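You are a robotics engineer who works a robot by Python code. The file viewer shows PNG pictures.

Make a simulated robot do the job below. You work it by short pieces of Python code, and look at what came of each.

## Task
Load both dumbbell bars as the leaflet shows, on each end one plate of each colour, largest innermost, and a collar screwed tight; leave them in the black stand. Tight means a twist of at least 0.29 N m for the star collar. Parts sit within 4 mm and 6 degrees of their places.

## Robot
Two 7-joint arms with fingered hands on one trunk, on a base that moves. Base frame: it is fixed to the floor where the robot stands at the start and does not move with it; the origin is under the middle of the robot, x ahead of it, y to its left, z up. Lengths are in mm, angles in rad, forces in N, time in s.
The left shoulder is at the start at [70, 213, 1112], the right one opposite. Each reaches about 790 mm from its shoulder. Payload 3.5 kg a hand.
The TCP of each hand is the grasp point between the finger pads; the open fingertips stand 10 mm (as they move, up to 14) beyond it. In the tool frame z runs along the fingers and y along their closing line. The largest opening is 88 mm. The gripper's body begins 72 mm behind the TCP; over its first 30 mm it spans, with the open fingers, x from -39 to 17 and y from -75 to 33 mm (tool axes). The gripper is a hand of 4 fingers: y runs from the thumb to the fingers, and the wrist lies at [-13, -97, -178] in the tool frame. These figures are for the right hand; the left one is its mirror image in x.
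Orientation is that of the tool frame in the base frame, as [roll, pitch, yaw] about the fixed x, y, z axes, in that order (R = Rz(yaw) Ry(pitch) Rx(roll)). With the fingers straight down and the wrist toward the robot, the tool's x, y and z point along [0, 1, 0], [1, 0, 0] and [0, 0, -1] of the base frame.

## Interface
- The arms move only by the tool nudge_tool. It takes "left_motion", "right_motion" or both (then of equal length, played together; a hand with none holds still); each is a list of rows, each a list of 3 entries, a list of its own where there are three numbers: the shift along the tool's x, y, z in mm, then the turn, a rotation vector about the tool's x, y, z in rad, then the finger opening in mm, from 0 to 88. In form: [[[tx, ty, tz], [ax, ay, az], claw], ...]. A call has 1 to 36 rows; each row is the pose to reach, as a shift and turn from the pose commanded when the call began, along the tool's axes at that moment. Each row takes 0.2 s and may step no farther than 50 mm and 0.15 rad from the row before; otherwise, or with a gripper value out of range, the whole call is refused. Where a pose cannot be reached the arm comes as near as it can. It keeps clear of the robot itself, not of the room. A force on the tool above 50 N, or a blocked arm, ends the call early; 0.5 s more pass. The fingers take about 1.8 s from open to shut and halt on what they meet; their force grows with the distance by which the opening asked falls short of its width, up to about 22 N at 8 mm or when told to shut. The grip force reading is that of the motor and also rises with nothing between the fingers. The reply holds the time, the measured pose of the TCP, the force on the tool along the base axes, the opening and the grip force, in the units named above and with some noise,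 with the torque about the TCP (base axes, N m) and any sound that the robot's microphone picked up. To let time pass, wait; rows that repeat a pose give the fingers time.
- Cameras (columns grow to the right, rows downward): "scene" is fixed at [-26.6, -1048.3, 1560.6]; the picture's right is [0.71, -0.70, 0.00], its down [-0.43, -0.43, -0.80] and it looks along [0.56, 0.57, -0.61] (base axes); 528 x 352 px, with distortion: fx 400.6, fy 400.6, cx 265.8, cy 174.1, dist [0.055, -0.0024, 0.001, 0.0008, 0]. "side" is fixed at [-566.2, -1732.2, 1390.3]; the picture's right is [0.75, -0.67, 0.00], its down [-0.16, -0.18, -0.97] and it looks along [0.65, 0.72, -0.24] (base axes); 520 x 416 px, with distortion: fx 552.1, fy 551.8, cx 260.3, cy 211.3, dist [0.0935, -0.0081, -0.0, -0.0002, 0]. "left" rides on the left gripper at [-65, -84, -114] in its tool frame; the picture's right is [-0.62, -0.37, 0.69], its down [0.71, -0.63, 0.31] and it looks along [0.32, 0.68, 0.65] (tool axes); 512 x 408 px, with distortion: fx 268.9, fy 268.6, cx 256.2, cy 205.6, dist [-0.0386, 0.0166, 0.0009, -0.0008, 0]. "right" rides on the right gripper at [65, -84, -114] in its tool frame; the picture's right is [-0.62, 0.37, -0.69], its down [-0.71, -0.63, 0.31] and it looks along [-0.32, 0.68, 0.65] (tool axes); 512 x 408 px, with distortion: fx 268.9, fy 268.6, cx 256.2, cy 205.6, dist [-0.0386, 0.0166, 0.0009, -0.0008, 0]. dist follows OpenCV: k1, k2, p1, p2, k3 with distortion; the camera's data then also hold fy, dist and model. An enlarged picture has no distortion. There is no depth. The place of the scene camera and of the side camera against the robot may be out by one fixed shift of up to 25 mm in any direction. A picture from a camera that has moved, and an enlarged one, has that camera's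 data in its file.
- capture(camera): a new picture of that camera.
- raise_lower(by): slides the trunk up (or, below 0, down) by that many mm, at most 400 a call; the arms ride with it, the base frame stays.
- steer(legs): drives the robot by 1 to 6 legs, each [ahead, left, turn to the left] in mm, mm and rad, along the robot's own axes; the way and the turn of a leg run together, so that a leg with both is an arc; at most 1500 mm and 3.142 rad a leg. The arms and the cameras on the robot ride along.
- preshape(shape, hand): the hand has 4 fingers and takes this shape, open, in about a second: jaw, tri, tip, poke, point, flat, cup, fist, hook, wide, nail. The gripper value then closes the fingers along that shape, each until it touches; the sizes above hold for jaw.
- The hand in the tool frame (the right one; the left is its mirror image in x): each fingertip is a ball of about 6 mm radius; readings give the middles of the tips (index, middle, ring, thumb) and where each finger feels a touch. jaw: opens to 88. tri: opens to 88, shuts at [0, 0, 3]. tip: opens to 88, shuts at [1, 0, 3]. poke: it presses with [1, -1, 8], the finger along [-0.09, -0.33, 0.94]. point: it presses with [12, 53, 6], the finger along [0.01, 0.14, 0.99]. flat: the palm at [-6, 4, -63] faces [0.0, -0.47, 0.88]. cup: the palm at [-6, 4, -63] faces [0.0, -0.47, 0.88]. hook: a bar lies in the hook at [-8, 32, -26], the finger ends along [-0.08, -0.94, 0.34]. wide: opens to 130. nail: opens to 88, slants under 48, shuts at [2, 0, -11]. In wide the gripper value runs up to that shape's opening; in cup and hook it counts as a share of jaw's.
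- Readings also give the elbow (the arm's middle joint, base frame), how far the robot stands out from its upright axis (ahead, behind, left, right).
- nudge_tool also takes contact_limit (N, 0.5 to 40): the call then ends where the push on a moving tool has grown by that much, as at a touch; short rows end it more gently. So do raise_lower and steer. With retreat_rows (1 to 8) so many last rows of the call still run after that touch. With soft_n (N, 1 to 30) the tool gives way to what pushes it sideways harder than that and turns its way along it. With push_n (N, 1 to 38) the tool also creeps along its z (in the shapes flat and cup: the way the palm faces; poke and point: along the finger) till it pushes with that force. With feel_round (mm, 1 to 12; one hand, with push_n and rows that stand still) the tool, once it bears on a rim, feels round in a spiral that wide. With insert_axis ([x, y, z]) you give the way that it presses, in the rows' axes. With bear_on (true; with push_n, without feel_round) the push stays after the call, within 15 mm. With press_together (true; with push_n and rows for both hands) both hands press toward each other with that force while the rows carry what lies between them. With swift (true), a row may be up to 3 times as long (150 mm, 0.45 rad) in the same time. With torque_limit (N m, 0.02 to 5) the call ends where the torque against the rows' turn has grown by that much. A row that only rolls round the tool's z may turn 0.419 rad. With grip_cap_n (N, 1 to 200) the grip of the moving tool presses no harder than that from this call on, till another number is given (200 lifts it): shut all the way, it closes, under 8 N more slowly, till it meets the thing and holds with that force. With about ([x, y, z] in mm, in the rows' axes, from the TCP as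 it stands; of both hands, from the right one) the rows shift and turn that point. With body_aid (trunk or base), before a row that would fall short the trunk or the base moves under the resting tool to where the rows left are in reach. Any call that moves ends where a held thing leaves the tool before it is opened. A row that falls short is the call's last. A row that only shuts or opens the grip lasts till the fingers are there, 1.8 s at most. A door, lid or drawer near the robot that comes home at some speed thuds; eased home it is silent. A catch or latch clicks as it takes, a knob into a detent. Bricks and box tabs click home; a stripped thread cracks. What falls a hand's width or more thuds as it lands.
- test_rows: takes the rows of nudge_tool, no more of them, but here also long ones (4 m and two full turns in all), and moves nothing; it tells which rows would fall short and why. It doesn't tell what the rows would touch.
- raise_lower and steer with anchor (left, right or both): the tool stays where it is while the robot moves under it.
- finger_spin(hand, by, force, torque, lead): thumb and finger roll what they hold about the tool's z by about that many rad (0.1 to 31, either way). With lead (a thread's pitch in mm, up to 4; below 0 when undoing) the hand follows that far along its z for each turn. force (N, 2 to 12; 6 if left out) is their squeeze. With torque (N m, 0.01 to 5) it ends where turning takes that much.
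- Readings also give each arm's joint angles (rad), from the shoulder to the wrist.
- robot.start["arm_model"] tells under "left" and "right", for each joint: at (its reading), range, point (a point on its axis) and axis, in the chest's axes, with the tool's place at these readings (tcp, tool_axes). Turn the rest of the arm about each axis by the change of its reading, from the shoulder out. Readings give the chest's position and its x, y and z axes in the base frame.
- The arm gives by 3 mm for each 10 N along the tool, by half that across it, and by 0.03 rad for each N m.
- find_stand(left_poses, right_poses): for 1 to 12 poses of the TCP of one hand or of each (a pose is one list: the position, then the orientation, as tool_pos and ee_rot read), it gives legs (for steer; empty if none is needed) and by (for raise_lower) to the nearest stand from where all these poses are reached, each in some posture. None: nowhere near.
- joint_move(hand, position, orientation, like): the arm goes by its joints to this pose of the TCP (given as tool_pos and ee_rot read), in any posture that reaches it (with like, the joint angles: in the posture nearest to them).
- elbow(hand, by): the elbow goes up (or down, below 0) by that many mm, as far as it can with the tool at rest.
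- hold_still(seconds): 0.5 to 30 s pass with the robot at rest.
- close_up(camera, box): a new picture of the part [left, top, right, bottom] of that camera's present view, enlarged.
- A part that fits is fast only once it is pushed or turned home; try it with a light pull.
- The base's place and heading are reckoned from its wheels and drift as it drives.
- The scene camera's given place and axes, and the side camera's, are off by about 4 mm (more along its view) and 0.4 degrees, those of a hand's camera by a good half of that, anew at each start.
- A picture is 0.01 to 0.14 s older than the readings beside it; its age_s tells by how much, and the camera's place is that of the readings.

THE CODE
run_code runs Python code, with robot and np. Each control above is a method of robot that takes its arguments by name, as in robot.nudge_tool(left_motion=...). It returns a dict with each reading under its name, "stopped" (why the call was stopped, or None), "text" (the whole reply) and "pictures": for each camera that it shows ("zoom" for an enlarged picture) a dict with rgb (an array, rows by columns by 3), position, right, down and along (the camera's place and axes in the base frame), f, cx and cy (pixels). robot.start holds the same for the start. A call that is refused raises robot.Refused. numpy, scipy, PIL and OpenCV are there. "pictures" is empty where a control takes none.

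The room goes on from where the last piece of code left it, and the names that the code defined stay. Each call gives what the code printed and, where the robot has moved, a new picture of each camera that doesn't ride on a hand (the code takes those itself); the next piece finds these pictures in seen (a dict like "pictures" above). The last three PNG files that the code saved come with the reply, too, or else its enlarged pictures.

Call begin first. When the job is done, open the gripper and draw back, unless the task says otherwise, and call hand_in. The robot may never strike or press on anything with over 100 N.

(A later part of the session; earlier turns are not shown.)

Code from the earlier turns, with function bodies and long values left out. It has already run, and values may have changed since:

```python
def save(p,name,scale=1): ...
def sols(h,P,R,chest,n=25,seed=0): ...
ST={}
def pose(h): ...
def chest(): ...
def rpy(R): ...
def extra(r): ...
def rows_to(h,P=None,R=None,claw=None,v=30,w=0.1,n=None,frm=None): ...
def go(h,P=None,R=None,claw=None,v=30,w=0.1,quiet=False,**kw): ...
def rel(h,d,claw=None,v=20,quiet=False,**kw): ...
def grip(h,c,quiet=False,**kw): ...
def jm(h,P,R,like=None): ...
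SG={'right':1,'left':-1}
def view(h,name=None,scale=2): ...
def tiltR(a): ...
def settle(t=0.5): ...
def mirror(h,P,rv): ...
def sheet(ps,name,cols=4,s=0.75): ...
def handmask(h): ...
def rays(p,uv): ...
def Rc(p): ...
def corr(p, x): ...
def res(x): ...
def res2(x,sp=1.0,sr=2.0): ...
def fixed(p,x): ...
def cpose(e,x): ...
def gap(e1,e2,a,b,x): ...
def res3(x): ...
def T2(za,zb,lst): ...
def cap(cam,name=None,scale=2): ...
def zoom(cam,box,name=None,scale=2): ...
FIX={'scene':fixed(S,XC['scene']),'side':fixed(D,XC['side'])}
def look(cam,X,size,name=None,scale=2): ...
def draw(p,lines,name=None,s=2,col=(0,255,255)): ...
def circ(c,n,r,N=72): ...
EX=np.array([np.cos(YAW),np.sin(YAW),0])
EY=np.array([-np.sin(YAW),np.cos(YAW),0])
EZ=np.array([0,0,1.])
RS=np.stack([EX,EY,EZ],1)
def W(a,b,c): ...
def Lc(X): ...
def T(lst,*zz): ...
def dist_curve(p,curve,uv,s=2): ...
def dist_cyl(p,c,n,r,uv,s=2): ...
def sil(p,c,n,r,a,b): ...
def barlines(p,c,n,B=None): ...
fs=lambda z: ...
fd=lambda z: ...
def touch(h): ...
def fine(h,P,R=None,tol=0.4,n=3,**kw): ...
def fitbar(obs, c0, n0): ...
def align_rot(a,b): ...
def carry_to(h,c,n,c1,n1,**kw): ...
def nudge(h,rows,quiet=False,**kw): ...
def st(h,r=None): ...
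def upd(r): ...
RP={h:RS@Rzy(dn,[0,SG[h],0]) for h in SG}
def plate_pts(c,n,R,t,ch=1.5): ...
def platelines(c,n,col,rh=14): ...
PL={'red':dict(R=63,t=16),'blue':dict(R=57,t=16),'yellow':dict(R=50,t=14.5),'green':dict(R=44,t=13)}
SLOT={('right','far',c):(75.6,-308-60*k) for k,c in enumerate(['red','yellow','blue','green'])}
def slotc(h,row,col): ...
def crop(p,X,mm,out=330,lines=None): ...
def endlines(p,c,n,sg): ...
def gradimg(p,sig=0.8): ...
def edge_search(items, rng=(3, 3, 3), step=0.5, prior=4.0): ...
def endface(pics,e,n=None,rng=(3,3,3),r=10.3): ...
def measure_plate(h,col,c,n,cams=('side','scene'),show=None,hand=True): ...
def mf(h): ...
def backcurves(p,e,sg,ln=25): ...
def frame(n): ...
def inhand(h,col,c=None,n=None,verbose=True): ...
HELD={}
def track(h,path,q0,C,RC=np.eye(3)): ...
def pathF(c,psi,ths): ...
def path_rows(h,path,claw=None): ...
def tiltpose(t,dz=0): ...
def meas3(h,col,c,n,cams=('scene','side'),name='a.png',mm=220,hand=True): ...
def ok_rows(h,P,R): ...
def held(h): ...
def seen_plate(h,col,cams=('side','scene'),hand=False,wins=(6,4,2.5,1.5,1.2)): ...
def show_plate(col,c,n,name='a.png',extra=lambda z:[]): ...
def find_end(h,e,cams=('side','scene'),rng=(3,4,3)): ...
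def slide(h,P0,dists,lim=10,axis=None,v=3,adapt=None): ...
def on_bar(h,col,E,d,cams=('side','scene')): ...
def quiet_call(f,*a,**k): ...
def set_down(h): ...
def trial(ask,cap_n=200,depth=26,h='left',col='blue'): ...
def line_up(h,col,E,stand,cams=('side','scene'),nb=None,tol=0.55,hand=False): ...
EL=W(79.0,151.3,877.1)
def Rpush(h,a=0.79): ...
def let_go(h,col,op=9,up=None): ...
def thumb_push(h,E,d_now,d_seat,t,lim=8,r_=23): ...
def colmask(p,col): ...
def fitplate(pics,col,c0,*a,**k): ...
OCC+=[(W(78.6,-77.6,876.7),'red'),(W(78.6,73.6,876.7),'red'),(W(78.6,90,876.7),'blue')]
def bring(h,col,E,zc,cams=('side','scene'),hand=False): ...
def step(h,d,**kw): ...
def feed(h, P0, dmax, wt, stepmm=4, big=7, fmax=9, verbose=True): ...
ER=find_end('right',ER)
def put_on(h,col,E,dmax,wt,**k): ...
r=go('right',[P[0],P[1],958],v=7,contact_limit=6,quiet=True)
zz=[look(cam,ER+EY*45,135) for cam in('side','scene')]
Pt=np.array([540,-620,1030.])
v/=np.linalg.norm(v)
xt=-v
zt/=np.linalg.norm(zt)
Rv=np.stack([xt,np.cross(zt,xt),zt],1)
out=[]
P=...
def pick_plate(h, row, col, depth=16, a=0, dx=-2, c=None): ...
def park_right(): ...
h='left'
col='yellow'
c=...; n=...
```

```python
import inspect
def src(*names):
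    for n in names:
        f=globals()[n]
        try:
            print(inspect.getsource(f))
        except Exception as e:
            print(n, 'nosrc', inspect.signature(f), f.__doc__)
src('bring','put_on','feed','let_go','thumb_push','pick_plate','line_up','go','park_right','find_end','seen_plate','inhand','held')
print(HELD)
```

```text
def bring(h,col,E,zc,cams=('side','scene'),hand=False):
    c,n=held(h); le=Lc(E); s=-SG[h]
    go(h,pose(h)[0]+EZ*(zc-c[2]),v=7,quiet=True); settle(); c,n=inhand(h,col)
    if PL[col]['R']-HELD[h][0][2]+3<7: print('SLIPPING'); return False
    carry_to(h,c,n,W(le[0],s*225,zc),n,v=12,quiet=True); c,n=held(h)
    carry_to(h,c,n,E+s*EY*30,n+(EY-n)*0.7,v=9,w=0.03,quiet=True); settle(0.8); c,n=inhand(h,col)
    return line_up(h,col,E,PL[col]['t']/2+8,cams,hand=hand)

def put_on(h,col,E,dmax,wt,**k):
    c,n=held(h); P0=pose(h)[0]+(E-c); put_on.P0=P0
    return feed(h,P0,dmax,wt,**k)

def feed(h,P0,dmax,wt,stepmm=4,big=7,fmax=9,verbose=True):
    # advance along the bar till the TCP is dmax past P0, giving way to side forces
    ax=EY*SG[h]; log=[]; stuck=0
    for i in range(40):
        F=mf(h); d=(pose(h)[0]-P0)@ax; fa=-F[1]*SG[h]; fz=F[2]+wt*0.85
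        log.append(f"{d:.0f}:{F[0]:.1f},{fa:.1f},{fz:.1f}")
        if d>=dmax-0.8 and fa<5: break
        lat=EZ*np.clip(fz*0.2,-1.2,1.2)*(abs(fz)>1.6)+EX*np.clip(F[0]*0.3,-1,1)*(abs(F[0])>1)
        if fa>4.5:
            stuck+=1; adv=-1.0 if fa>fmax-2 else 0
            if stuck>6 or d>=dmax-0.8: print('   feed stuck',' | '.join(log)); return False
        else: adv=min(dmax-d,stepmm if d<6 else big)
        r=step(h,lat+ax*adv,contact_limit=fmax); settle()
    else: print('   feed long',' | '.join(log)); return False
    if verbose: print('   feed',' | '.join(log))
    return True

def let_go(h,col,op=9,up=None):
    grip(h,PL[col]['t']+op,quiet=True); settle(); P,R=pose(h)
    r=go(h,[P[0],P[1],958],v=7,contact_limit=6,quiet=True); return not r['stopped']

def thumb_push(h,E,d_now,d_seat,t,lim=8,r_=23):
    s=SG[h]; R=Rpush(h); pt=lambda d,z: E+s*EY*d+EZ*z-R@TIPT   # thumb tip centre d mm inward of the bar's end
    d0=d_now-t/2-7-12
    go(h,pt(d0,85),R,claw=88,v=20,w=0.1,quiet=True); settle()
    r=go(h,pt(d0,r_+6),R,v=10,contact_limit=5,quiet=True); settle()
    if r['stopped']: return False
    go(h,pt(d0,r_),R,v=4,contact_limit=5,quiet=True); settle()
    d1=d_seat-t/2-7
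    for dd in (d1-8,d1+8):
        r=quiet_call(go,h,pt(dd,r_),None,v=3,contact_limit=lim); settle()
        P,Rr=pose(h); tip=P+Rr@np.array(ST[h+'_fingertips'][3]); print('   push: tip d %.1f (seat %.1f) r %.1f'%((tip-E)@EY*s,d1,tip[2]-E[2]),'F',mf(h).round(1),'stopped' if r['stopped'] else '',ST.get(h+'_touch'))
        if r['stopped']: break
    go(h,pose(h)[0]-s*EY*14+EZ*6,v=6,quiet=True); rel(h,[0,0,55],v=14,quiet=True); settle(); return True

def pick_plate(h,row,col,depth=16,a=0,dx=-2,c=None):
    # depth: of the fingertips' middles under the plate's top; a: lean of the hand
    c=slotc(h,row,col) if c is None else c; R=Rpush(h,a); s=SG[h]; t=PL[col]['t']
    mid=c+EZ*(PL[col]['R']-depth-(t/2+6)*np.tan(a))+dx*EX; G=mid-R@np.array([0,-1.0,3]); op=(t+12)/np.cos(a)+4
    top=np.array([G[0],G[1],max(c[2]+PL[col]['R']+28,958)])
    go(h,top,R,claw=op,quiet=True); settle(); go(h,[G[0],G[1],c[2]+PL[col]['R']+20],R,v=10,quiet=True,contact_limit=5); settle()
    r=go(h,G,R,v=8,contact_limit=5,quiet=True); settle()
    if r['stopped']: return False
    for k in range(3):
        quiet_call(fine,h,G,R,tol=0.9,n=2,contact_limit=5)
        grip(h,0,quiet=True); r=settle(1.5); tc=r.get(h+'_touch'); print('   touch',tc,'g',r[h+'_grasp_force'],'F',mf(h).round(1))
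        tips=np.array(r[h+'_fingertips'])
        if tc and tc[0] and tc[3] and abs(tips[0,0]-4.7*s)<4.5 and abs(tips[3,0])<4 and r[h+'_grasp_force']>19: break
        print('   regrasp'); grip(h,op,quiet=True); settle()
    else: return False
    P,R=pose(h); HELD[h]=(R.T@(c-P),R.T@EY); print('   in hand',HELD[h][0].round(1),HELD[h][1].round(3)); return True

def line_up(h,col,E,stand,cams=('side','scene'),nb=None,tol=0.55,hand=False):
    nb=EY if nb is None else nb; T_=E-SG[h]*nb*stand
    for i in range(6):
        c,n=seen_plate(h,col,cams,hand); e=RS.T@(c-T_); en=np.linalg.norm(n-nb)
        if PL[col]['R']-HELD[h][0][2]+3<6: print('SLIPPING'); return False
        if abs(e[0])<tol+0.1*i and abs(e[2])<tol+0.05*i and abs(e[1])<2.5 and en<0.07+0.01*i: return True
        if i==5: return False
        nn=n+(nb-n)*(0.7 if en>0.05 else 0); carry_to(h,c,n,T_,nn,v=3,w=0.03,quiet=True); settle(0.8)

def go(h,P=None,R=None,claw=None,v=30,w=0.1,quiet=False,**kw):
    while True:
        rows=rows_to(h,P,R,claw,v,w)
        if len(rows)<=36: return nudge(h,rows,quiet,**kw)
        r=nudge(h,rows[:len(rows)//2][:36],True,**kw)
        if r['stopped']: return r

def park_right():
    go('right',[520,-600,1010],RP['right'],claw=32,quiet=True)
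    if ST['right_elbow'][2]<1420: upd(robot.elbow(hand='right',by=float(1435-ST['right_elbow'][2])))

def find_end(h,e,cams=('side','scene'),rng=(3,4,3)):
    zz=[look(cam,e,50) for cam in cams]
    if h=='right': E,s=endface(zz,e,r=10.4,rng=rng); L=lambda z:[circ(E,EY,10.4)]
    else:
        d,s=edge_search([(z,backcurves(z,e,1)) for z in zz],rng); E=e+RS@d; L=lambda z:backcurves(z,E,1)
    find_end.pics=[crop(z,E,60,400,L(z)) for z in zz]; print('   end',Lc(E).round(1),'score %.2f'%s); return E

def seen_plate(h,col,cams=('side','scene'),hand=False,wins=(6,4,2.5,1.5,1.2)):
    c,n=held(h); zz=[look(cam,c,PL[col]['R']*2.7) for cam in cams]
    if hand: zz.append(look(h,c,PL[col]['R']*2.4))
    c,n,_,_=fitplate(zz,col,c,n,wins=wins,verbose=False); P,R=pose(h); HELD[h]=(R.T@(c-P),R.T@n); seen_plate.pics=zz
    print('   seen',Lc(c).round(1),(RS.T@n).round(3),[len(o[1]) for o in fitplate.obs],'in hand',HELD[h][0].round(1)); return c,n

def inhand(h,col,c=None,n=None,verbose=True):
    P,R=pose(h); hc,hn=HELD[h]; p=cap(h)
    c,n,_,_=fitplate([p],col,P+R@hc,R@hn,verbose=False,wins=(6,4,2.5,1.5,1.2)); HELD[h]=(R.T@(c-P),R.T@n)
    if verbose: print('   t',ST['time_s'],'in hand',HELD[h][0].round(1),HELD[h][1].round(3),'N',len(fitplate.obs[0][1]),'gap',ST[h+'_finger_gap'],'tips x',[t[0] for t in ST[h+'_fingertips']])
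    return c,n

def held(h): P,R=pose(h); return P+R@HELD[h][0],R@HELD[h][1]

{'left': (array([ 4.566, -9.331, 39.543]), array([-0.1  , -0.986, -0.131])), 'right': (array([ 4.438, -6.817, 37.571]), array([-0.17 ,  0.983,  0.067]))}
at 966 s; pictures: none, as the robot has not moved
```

```python
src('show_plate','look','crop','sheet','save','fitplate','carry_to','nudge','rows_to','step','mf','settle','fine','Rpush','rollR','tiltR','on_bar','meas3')
ok=bring('left','yellow',EL,906,cams=('side','scene'),hand=True); print(ok)
c,n=held('left')
try:
    show_plate('left','yellow')
except Exception as e: print(e)
```

```text
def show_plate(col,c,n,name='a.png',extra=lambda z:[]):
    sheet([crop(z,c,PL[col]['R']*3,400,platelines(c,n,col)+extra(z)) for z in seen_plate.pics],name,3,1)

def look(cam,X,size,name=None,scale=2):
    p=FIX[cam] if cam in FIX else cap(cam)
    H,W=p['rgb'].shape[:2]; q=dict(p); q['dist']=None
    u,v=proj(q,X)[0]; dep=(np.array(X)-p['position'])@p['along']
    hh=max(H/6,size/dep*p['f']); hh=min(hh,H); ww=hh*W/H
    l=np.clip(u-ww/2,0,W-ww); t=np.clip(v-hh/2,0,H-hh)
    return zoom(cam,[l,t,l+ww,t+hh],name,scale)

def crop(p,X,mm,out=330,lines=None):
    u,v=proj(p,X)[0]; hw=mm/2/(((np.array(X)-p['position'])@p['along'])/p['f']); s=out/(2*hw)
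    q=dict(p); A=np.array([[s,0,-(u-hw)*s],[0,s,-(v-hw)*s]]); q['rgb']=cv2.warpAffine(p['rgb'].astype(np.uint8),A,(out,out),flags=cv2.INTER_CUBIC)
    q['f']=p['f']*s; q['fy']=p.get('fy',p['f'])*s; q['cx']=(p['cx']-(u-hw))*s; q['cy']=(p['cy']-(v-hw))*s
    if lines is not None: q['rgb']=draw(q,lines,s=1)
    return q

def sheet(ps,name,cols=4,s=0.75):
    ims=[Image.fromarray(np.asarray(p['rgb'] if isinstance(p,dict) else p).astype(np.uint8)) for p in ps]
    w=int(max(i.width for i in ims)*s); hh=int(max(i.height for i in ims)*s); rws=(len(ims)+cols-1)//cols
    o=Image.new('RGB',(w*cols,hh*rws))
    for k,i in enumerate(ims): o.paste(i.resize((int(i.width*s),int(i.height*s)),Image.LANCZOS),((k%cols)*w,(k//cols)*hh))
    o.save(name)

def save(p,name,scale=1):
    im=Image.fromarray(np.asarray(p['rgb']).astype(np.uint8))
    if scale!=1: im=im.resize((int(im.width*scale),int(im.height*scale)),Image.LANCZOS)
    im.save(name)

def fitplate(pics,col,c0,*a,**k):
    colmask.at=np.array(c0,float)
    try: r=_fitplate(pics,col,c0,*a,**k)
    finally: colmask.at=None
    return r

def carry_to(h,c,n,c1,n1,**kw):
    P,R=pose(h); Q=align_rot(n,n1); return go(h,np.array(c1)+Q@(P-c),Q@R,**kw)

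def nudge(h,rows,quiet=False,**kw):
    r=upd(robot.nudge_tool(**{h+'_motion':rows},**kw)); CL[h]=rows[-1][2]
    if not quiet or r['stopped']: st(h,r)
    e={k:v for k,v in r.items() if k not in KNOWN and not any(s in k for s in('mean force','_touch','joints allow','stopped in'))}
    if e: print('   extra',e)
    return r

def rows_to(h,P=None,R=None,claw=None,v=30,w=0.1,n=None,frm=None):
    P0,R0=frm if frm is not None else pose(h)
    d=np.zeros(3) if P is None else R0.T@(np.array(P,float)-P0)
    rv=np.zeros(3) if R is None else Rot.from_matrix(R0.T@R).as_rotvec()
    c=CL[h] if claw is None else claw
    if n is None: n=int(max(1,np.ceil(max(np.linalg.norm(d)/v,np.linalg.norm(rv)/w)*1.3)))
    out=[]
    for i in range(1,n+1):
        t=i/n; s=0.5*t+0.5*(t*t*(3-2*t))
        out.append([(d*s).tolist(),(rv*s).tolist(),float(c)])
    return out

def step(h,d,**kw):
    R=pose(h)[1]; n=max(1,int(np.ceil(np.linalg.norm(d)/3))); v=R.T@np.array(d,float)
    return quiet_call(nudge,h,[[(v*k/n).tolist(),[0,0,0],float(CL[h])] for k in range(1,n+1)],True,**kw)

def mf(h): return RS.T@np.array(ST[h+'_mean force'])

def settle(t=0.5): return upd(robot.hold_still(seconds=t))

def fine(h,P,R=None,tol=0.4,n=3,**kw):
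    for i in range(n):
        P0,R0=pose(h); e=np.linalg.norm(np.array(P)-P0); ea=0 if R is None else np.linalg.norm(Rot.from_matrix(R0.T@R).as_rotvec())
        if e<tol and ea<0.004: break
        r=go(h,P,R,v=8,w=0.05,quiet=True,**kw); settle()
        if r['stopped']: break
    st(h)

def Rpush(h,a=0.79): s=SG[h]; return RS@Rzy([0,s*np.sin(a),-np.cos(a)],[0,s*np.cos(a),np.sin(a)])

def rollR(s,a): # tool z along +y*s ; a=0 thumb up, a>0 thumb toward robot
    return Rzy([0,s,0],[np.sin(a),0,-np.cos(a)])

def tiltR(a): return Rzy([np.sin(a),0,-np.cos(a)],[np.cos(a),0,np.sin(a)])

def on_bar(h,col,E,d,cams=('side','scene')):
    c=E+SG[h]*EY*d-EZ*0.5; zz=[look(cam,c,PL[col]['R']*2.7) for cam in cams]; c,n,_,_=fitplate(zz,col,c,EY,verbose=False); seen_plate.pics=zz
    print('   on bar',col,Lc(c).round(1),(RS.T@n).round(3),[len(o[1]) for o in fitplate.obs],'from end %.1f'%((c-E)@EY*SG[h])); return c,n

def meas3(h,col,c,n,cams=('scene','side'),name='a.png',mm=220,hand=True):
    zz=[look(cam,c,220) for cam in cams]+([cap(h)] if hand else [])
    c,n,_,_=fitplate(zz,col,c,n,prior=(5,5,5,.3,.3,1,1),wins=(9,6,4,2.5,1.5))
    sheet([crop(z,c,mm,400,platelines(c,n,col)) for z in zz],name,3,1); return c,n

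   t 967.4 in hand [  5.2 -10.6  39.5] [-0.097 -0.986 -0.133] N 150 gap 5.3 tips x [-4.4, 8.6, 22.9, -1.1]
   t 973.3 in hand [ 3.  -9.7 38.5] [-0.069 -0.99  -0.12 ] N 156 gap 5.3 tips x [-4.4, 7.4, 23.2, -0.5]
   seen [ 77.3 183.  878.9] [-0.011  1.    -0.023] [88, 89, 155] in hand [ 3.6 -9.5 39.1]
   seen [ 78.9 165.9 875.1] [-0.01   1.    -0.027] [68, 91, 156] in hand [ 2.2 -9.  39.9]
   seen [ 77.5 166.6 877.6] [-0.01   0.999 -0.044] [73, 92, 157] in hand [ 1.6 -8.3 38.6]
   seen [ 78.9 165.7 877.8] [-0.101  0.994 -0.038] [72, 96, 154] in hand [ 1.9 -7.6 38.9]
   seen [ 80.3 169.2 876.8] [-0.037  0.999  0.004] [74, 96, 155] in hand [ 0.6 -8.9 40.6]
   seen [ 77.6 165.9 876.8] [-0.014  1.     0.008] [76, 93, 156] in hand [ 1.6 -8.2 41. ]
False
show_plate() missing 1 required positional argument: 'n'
at 982 s; pictures: scene, side, 1358_zoom.png, 1359_zoom.png, 1361_zoom.png
```

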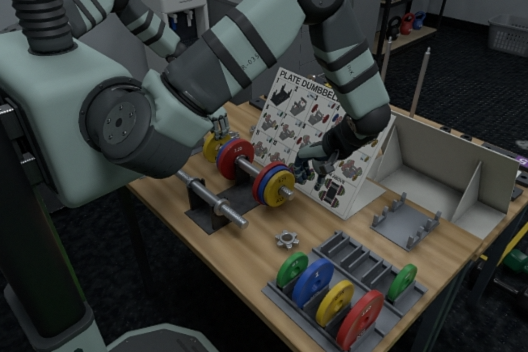

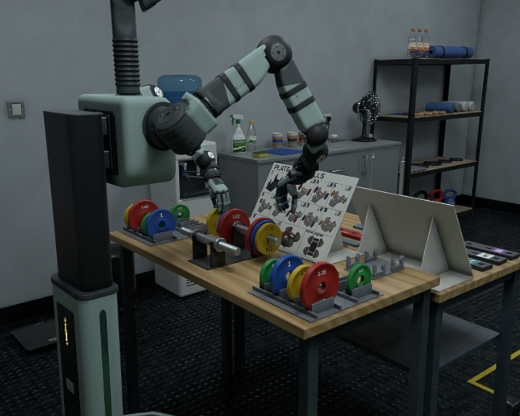

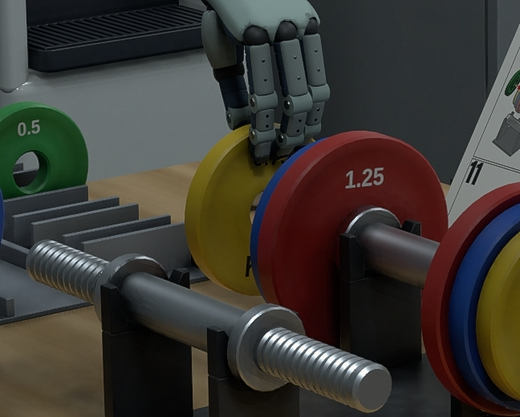

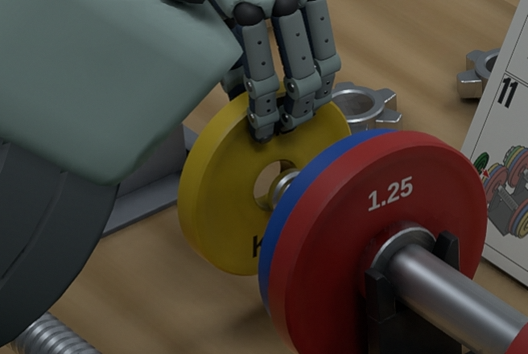

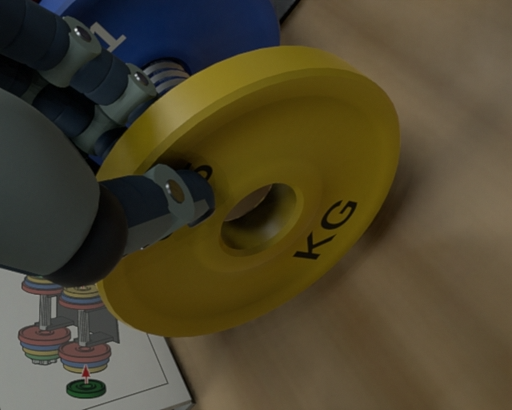

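```python
ok=put_on('left','yellow',EL,12,7.4); print(ok)
c,n=seen_plate('left','yellow',hand=True); show_plate('yellow',c,n)
print('d',(c-EL)@EY*SG['left'], mf('left'))
```

```text
feed -15:0.0,0.0,-0.8 | -13:0.0,-0.3,-1.5 | -8:0.7,0.5,-0.7 | -5:-0.3,0.2,-1.1 | 1:1.1,0.3,0.9 | 3:0.7,0.1,-0.3 | 10:0.4,0.5,2.0 | 11:0.7,0.3,0.6
True
   seen [ 79.3 142.4 875.4] [0.042 0.999 0.002] [57, 65, 156] in hand [  3.4 -11.   42.1]
d 8.877616783434503 [ 0.729  0.264 -5.71 ]
at 991 s; pictures: scene, side, a.png
```

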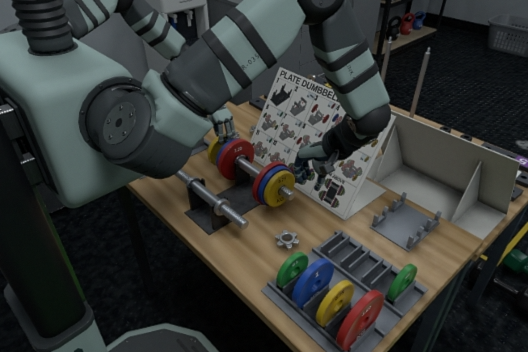

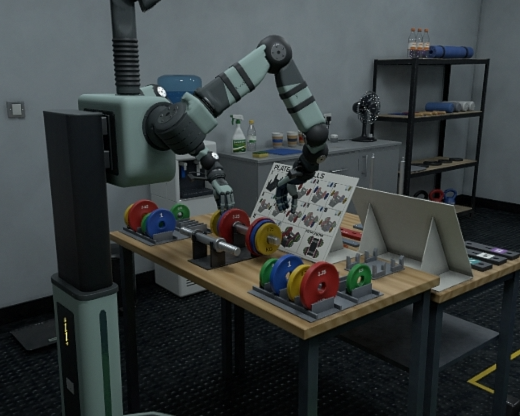

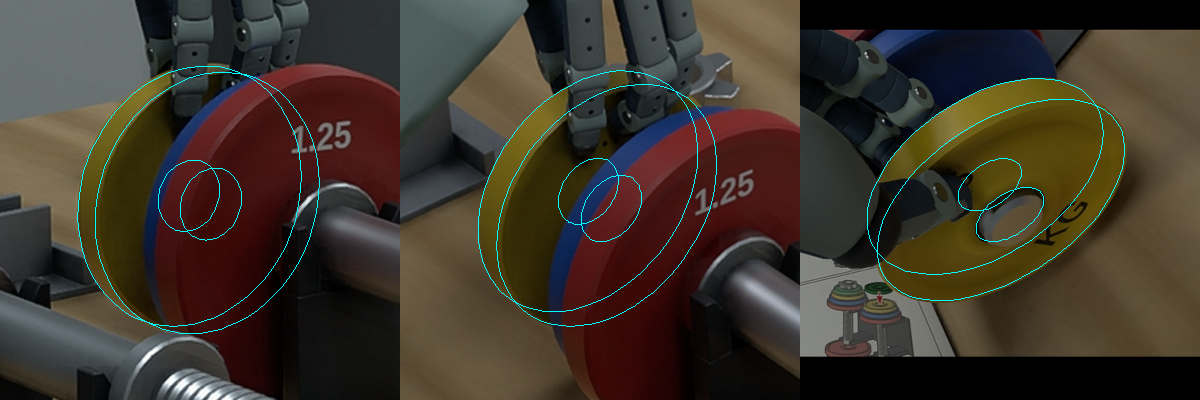

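```python
ok=feed('left',put_on.P0,15,7.4); print(ok)
ok=let_go('left','yellow',op=7); print(ok)
c,n=on_bar('left','yellow',EL,13); d=(c-EL)@EY*SG['left']; show_plate('yellow',c,n,'b.png')
if ok and 6<d<25:
    ok=thumb_push('left',EL,d,45.3,15.3); print(ok)
    save(cap('left'),'a.png')
```

```text
feed 11:0.7,0.3,0.6 | 15:-0.3,0.2,1.2
True
True
   on bar yellow [ 79.2 136.3 876.4] [0.015 1.    0.009] [67, 76] from end 15.0
   push: tip d 22.8 (seat 30.6) r 23.5 F [ 0.4  1.5 -0.7]  [None, None, None, [0.2, -42.5, 5.2]]
   push: tip d 33.2 (seat 30.6) r 23.7 F [-0.8  6.1  1.4] stopped [None, None, None, [-0.3, -47.4, 4.8]]
True
at 1015 s; pictures: scene, side, b.png, a.png
```

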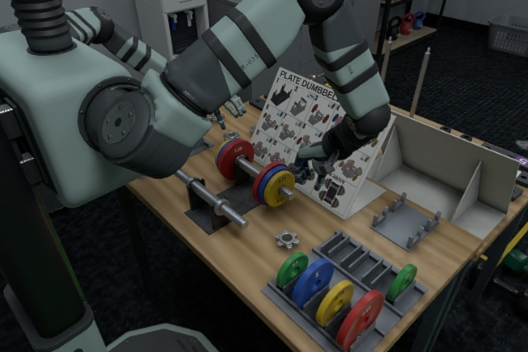

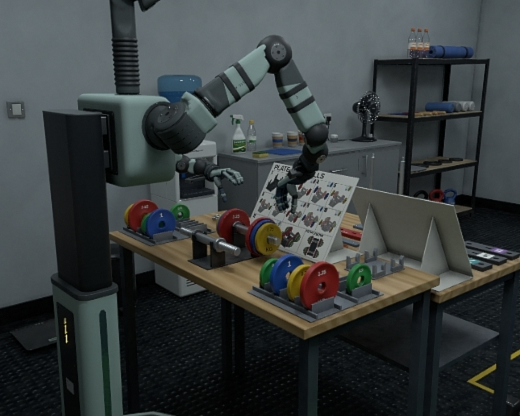

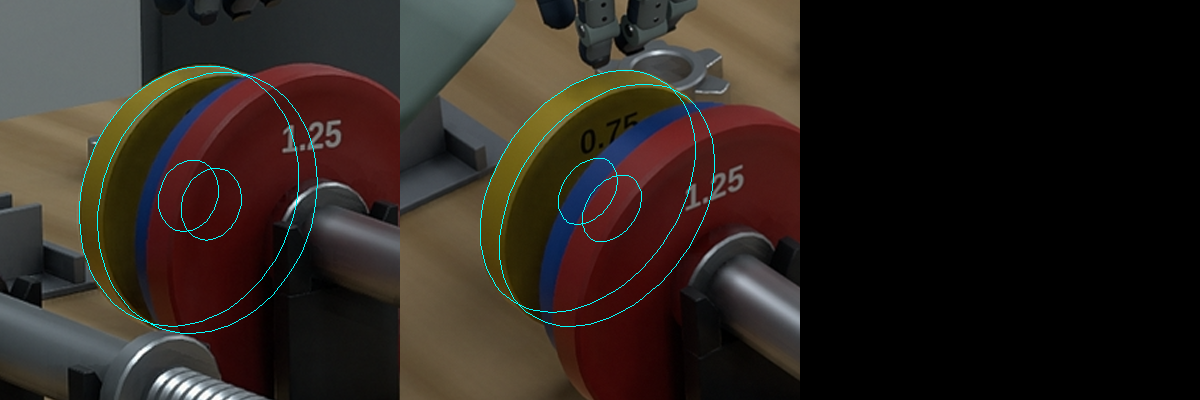

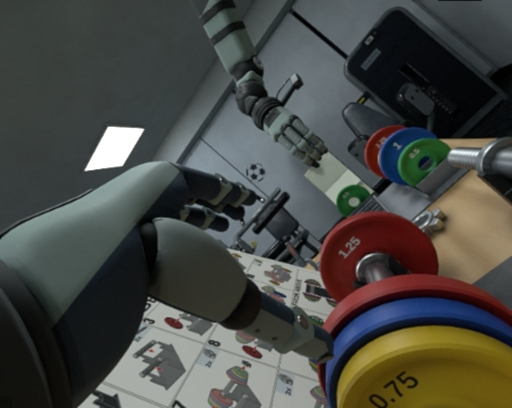

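```python
OCC.append((EL+SG['left']*EY*45.3,'yellow'))
print(HELD['left'], SLOT)
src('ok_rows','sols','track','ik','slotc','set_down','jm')
for h in ('left','right'):
    c=slotc(h,'far','green'); print(h,Lc(c))
print(ST['left_elbow'],ST['right_elbow'],chest() )
save(cap('left'),'a.png')
```

```text
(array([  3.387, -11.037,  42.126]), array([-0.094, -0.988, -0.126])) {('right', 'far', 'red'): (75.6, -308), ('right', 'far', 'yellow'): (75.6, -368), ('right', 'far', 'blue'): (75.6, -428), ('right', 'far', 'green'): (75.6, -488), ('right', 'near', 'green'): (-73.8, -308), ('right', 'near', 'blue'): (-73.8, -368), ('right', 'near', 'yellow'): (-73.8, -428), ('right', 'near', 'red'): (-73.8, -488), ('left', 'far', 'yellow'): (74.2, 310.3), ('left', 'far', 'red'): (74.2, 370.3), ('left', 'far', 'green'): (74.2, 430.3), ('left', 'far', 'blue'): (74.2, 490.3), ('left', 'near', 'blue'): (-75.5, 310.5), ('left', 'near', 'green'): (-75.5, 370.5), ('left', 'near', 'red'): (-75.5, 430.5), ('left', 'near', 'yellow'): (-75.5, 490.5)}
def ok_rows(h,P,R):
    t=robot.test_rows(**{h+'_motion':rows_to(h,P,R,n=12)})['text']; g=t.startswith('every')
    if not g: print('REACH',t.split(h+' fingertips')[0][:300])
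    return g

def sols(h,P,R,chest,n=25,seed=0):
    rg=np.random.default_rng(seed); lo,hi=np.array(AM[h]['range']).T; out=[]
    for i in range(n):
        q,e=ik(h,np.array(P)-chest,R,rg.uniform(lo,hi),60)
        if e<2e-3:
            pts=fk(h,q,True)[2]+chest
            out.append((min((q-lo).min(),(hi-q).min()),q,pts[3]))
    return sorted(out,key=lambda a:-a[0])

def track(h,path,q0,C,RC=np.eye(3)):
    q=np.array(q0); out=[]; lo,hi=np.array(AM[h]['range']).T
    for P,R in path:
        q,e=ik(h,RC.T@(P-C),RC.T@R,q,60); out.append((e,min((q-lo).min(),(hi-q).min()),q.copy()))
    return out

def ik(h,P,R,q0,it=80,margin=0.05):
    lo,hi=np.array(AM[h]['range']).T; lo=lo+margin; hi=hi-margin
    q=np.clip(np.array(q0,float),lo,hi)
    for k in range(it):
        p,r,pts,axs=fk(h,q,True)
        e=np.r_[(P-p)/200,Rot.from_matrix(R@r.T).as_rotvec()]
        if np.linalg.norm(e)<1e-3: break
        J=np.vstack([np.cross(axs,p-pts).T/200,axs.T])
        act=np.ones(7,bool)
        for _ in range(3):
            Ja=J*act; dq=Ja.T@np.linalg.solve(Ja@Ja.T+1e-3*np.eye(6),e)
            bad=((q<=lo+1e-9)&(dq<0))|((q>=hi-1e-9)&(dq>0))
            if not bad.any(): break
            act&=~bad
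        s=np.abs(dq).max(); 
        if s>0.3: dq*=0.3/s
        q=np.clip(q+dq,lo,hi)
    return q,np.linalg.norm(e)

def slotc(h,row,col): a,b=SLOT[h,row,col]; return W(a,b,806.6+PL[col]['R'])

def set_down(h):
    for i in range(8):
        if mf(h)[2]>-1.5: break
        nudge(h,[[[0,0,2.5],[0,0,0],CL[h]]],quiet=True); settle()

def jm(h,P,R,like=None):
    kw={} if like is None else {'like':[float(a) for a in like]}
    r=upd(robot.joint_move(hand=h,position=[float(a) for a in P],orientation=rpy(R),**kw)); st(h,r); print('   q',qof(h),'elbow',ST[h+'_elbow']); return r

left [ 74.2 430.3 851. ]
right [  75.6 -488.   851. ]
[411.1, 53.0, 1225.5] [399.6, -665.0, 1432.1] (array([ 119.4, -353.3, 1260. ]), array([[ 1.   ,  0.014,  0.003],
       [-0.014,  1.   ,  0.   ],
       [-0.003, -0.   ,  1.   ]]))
at 1015 s; pictures: a.png
```

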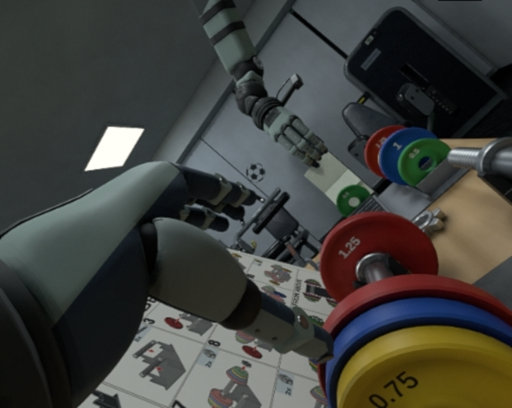

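```python
def grasp_pose(h,row,col,depth,a,dx=-2,c=None):
    c=slotc(h,row,col) if c is None else c; R=Rpush(h,a); t=PL[col]['t']
    mid=c+EZ*(PL[col]['R']-depth-(t/2+6)*np.tan(a))+dx*EX; return mid-R@np.array([0,-1.0,3]),R
C=chest()[0]
for h in ('left','right'):
    for a in (0.2,0.33,0.45):
        G,R=grasp_pose(h,'far','green',12,a,-6)
        print(h,a,Lc(G).round(1),ok_rows(h,G,R),[ (dz,[round(s[0],2) for s in sols(h,G,R,C-EZ*dz,n=8)[:1]]) for dz in (0,60,120)])
save(cap('right'),'a.png')
```

```text
left 0.2 [ 68.2 429.9 883.9] True [(0, [np.float64(0.3)]), (60, [np.float64(0.49)]), (120, [np.float64(0.47)])]
REACH left hand would fall short: row 11, 12 (row 11: the arm is stretched; short by 9.0 mm and 0.017 rad; the last pose is in reach with the trunk moved by -50.0 mm; with body_aid the robot looks for a place from which the rows are in reach)

left 0.33 [ 68.2 430.3 882.2] False [(0, []), (60, [np.float64(0.25)]), (120, [np.float64(0.3)])]
REACH left hand would fall short: row 10, 11, 12 (row 10: the arm is stretched; short by 12.0 mm and 0.017 rad; the last pose is in reach with the trunk moved by -100.0 mm; with body_aid the robot looks for a place from which the rows are in reach)

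left 0.45 [ 68.2 430.7 880.4] False [(0, []), (60, []), (120, [np.float64(0.14)])]
right 0.2 [  69.6 -487.6  883.9] True [(0, []), (60, [np.float64(0.42)]), (120, [np.float64(0.4)])]
REACH right hand would fall short: row 11, 12 (row 11: the arm is stretched; short by 8.0 mm and 0.017 rad; the last pose is in reach with the trunk moved by -100.0 mm; with body_aid the robot looks for a place from which the rows are in reach)

right 0.33 [  69.6 -488.   882.2] False [(0, []), (60, []), (120, [np.float64(0.24)])]
REACH right hand would fall short: row 10, 11, 12 (row 10: the arm is stretched; short by 4.0 mm and 0.0 rad; the last pose is in reach with the trunk moved by -150.0 mm; with body_aid the robot looks for a place from which the rows are in reach)

right 0.45 [  69.6 -488.4  880.4] False [(0, []), (60, []), (120, [])]
at 1015 s; pictures: scene, side, a.png
```

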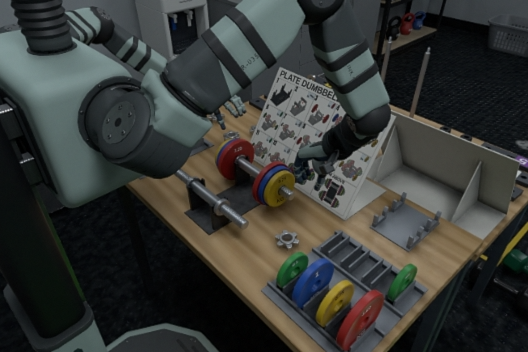

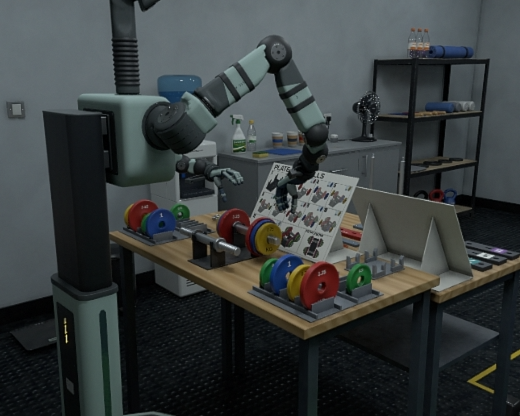

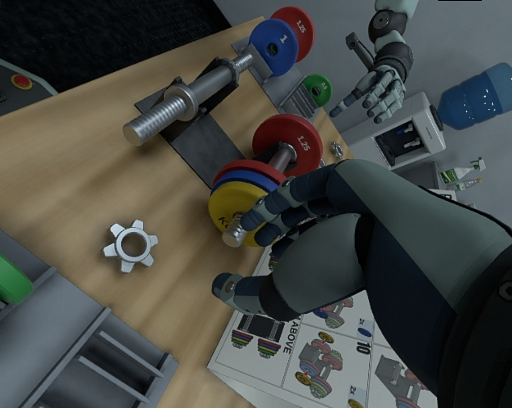

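```python
def trunk(z,anchor='both'):
    by=float(z-chest()[0][2]); r=upd(robot.raise_lower(by=by,anchor=anchor) if anchor else robot.raise_lower(by=by)); settle()
    print('   trunk',chest()[0].round(0),r['stopped'],'elbows',ST['left_elbow'],ST['right_elbow']); return r
go('left',W(70,330,1000),Rpush('left',0.33),claw=32,quiet=True); settle()
trunk(1150)
st('left'); st('right')
G,R=grasp_pose('left','far','green',12,0.33,-6)
if ok_rows('left',G,R):
    go('left',[G[0],G[1],960],R,claw=32,quiet=True); settle()
    c=slotc('left','far','green'); c,n=meas3('left','green',c,EY,cams=('side',))
    print(Lc(c).round(1),(RS.T@n).round(3))
```

```text
trunk [ 119. -352. 1149.] None elbows [333.5, 95.9, 1249.7] [335.7, -654.4, 1386.4]
l P [ 590.2  -25.  1001.6] loc [  70.7  329.4 1001.6] z [ 0.002 -0.324 -0.946] y [ 0.007 -0.946  0.324] F [-0.1  0.1 -0.5] T [ 0.04  0.   -0.02] gap 33.2 g 0.0 
r P [ 519.9 -601.7 1008.7] loc [  27.  -249.9 1008.7] z [ 0.003 -0.001 -1.   ] y [-0.005  1.    -0.001] F [-0.4  0.5  0.4] T [0.03 0.   0.03] gap 30.4 g 0.1 
green  loc [ 75.5 427.4 849.8] n [-0.086  0.974 -0.209] R 44.4 t 13.6 N [59, 130] med 0.73
[ 75.5 427.4 849.8] [-0.086  0.974 -0.209]
at 1024 s; pictures: scene, side, a.png
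```

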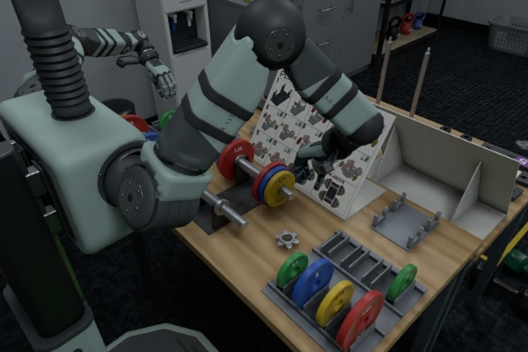

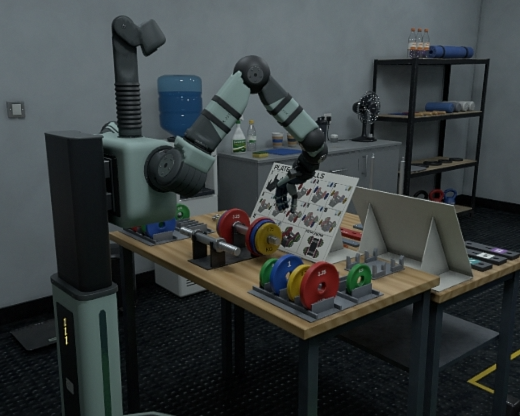

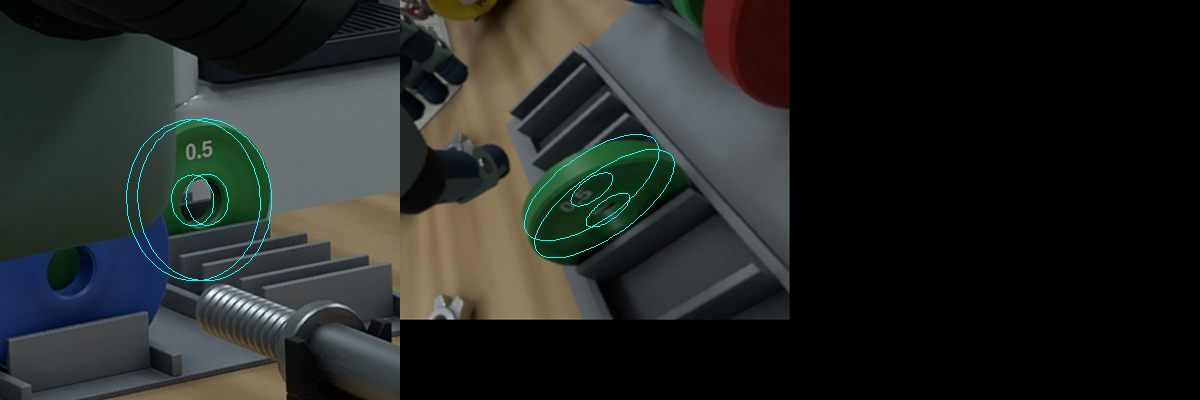

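```python
c=slotc('left','far','green'); p0=cap('left')
ok=pick_plate('left','far','green',13,a=0.33,dx=-6); print(ok); st('left')
p=cap('left')
sheet([crop(p0,c,160,400,platelines(c,EY,'green')),crop(p,c,160,400,platelines(c,EY,'green')),crop(look('side',c,160),c,160,400,platelines(c,EY,'green'))],'a.png',3,1)
print(ST['left_fingertips'],ST.get('left_touch'))
```

```text
touch [[-3.7, 6.1, 3.1], [10.5, 6.4, 1.9], [23.2, 6.2, -0.8], [0.0, -8.5, 3.0]] g 22.0 F [-0.7  2.2  0. ]
   in hand [ 5.8 -9.8 27.4] [-0.004 -0.946 -0.326]
True
l P [592.7  75.6 880.1] loc [ 68.6 430.  880.1] z [-0.008 -0.326 -0.946] y [-0.002 -0.946  0.326] F [-1.1  2.4  0.8] T [ 0.11  0.   -0.07] gap 7.3 g 22.0 
[[-4.0, 8.5, 4.1], [10.2, 9.5, 3.1], [23.1, 10.5, -0.8], [-0.2, -11.6, 2.3]] [[-3.7, 6.1, 3.1], [10.5, 6.4, 1.9], [23.2, 6.2, -0.8], [0.0, -8.5, 3.0]]
at 1036 s; pictures: scene, side, a.png
```

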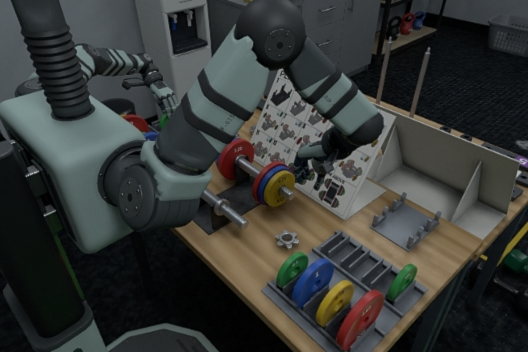

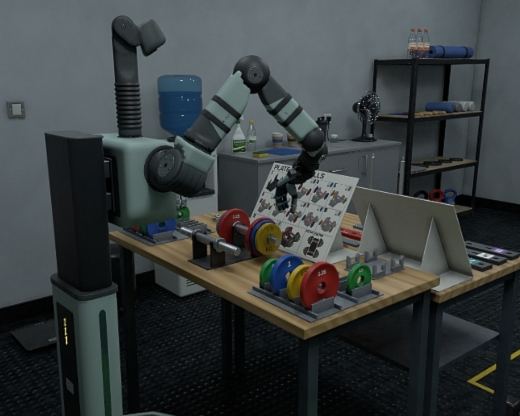

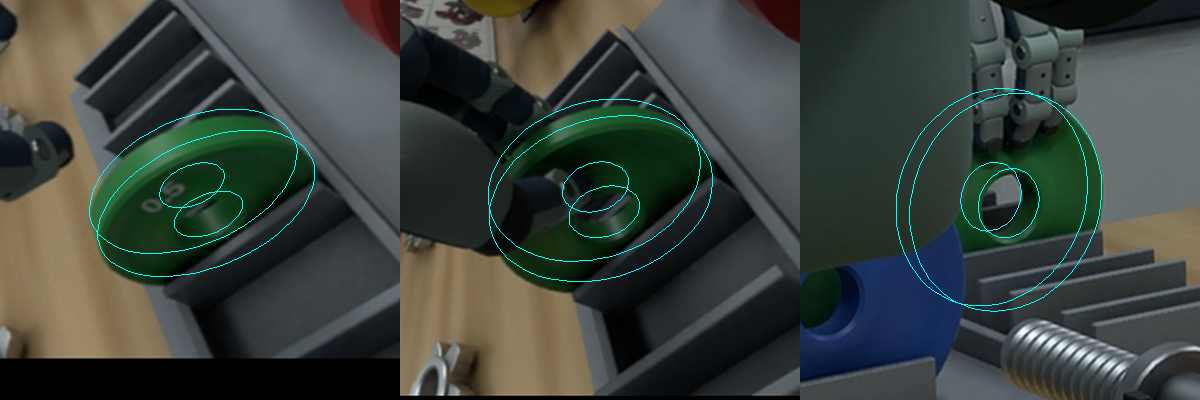

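```python
h='left'
for dz in (6,12,20):
    r=go(h,pose(h)[0]+EZ*dz,v=4,quiet=True,contact_limit=12); settle(); print(mf(h).round(1),ST[h+'_finger_gap'],ST[h+'_fingertips'])
c,n=held(h); p=cap(h)
c,n,_,_=fitplate([p],'green',c,n,verbose=True,wins=(12,9,6,4,2.5,1.5,1.2)); P,R=pose(h); HELD[h]=(R.T@(c-P),R.T@n); print(HELD[h],Lc(c),RS.T@n)
sheet([crop(p,c,160,400,platelines(c,n,'green')),crop(look('side',c,160),c,160,400,platelines(c,n,'green'))],'a.png',3,1)
```

```text
[-0.4  1.4 -4.6] 6.9 [[-4.0, 8.5, 4.1], [10.2, 9.5, 3.1], [23.1, 10.5, -0.8], [0.8, -12.3, 2.3]]
[ 0.   1.4 -5.4] 6.9 [[-4.0, 8.5, 4.1], [10.2, 9.5, 3.1], [23.1, 10.5, -0.8], [0.8, -12.3, 2.3]]
[ 0.2  0.1 -4.7] 7.0 [[-3.7, 7.6, 2.5], [9.2, 8.0, 2.2], [23.3, 9.0, 0.4], [0.8, -12.3, 2.3]]
green  loc [ 76.3 427.4 887.6] n [-0.046  0.993 -0.107] R 44.4 t 13.6 N [151] med 0.17
(array([ 7.515, -7.432, 30.15 ]), array([-0.049, -0.973, -0.225])) [ 76.34  427.391 887.626] [-0.046  0.993 -0.107]
at 1042 s; pictures: scene, side, a.png
```

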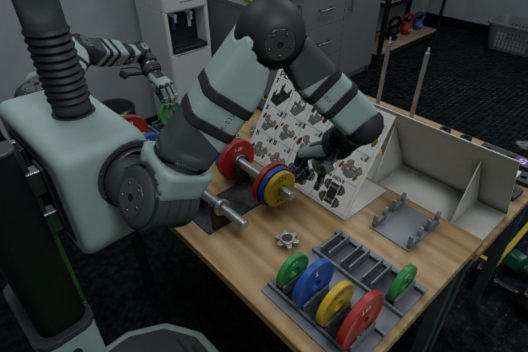

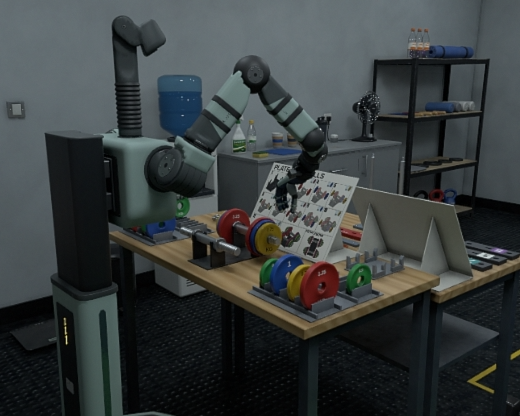

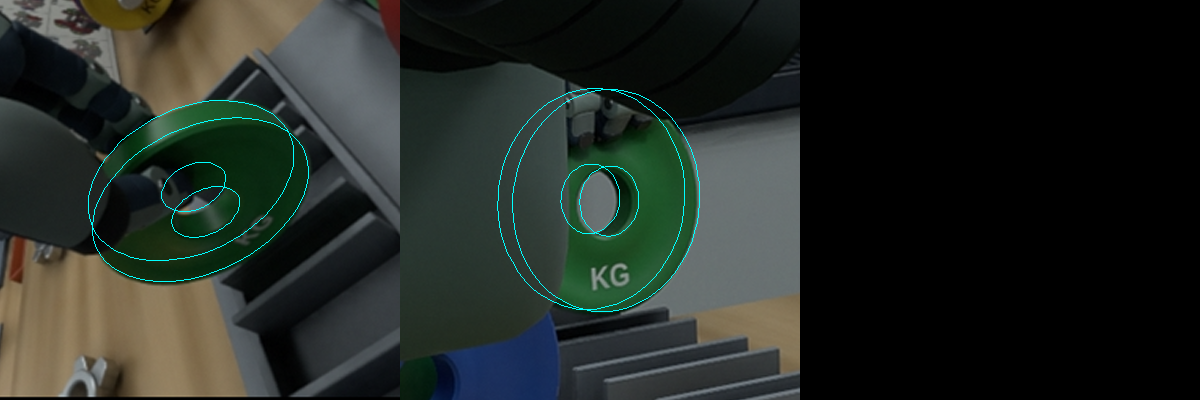

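```python
h='left'; c,n=held(h)
go(h,pose(h)[0]+EZ*(900-c[2]),v=7,quiet=True); c,n=held(h)
carry_to(h,c,n,W(79,260,900),n,v=12,quiet=True); settle(); inhand(h,'green')
trunk(1262); c,n=inhand(h,'green')
carry_to(h,c,n,EL+EY*30,n+(EY-n)*0.7,v=9,w=0.03,quiet=True); settle(0.8); c,n=inhand(h,'green')
c,n=seen_plate(h,'green',hand=True); show_plate('green',c,n,extra=lambda z:[circ(EL,EY,10.4)])
```

```text
t 1048.2 in hand [ 7.8 -9.5 30.4] [-0.032 -0.977 -0.21 ] N 150 gap 7.0 tips x [-3.7, 8.8, 23.3, 0.8]
   trunk [ 121. -352. 1262.] None elbows [396.1, 68.4, 1270.2] [401.0, -666.8, 1435.6]
   t 1051.0 in hand [ 7.9 -6.9 28.8] [-0.03  -0.978 -0.207] N 150 gap 7.0 tips x [-3.7, 8.8, 23.3, 0.8]
   t 1054.9 in hand [ 8.1 -7.  29.6] [-0.036 -0.979 -0.2  ] N 152 gap 6.9 tips x [-3.7, 8.8, 23.3, 0.8]
   seen [ 79.7 180.4 877. ] [-0.03   0.998 -0.052] [70, 91, 148] in hand [ 7.8 -7.6 30. ]
at 1055 s; pictures: scene, side, a.png
```

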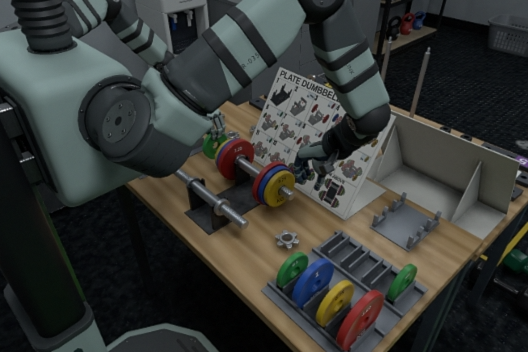

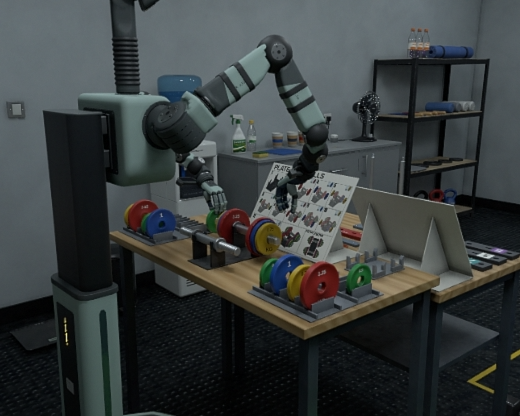

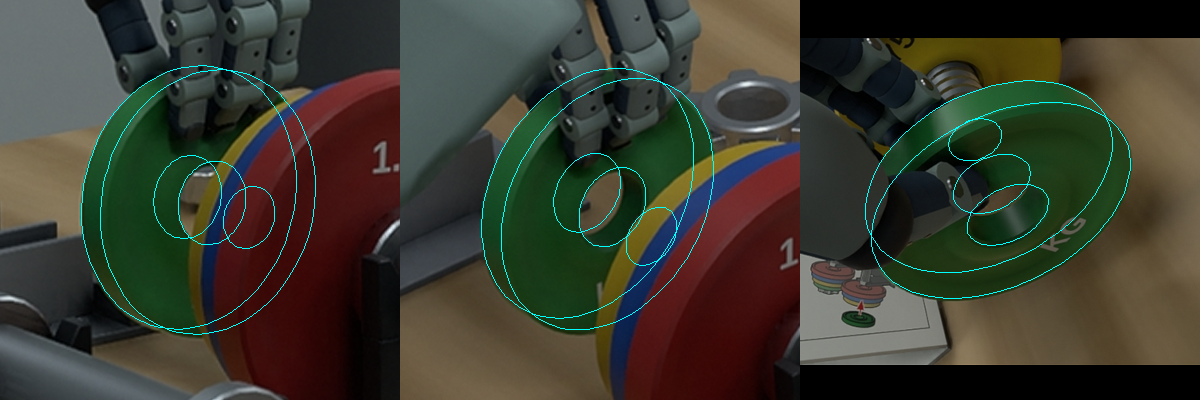

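```python
h='left'
ok=line_up(h,'green',EL,14.8,hand=True,tol=0.7); print(ok)
ok=put_on(h,'green',EL,7,4.9); print(ok)
c,n=seen_plate(h,'green',hand=True); show_plate('green',c,n); print('d',(c-EL)@EY*SG[h], mf(h),ST.get('left_touch'))
```

```text
seen [ 79.6 180.4 876.9] [-0.029  0.998 -0.052] [70, 90, 148] in hand [ 7.8 -7.6 30.1]
   seen [ 78.2 167.1 877.4] [ 0.004  0.999 -0.033] [59, 76, 154] in hand [ 6.4 -8.  30.6]
   seen [ 78.9 164.4 877.3] [ 0.004  0.999 -0.046] [63, 77, 151] in hand [ 6.4 -8.5 31.6]
True
   feed -13:0.2,-0.0,-0.5 | -9:-0.3,-0.1,-0.8 | -5:-0.0,0.1,-0.6 | -1:1.1,-0.0,-0.1 | 2:0.7,0.8,0.5 | 5:1.0,0.3,-0.5 | 6:1.2,2.7,0.7 | 6:1.6,3.7,1.0
True
   seen [ 79.8 144.3 877.4] [-0.07   0.997 -0.041] [55, 60, 154] in hand [ 7.3 -7.8 31. ]
d 6.969524617903671 [ 1.554  3.655 -3.12 ] [[-5.3, 6.2, 3.8], [9.3, 3.9, 1.9], [23.6, 3.6, -0.9], [0.3, -8.9, 2.4]]
at 1068 s; pictures: scene, side, a.png
```

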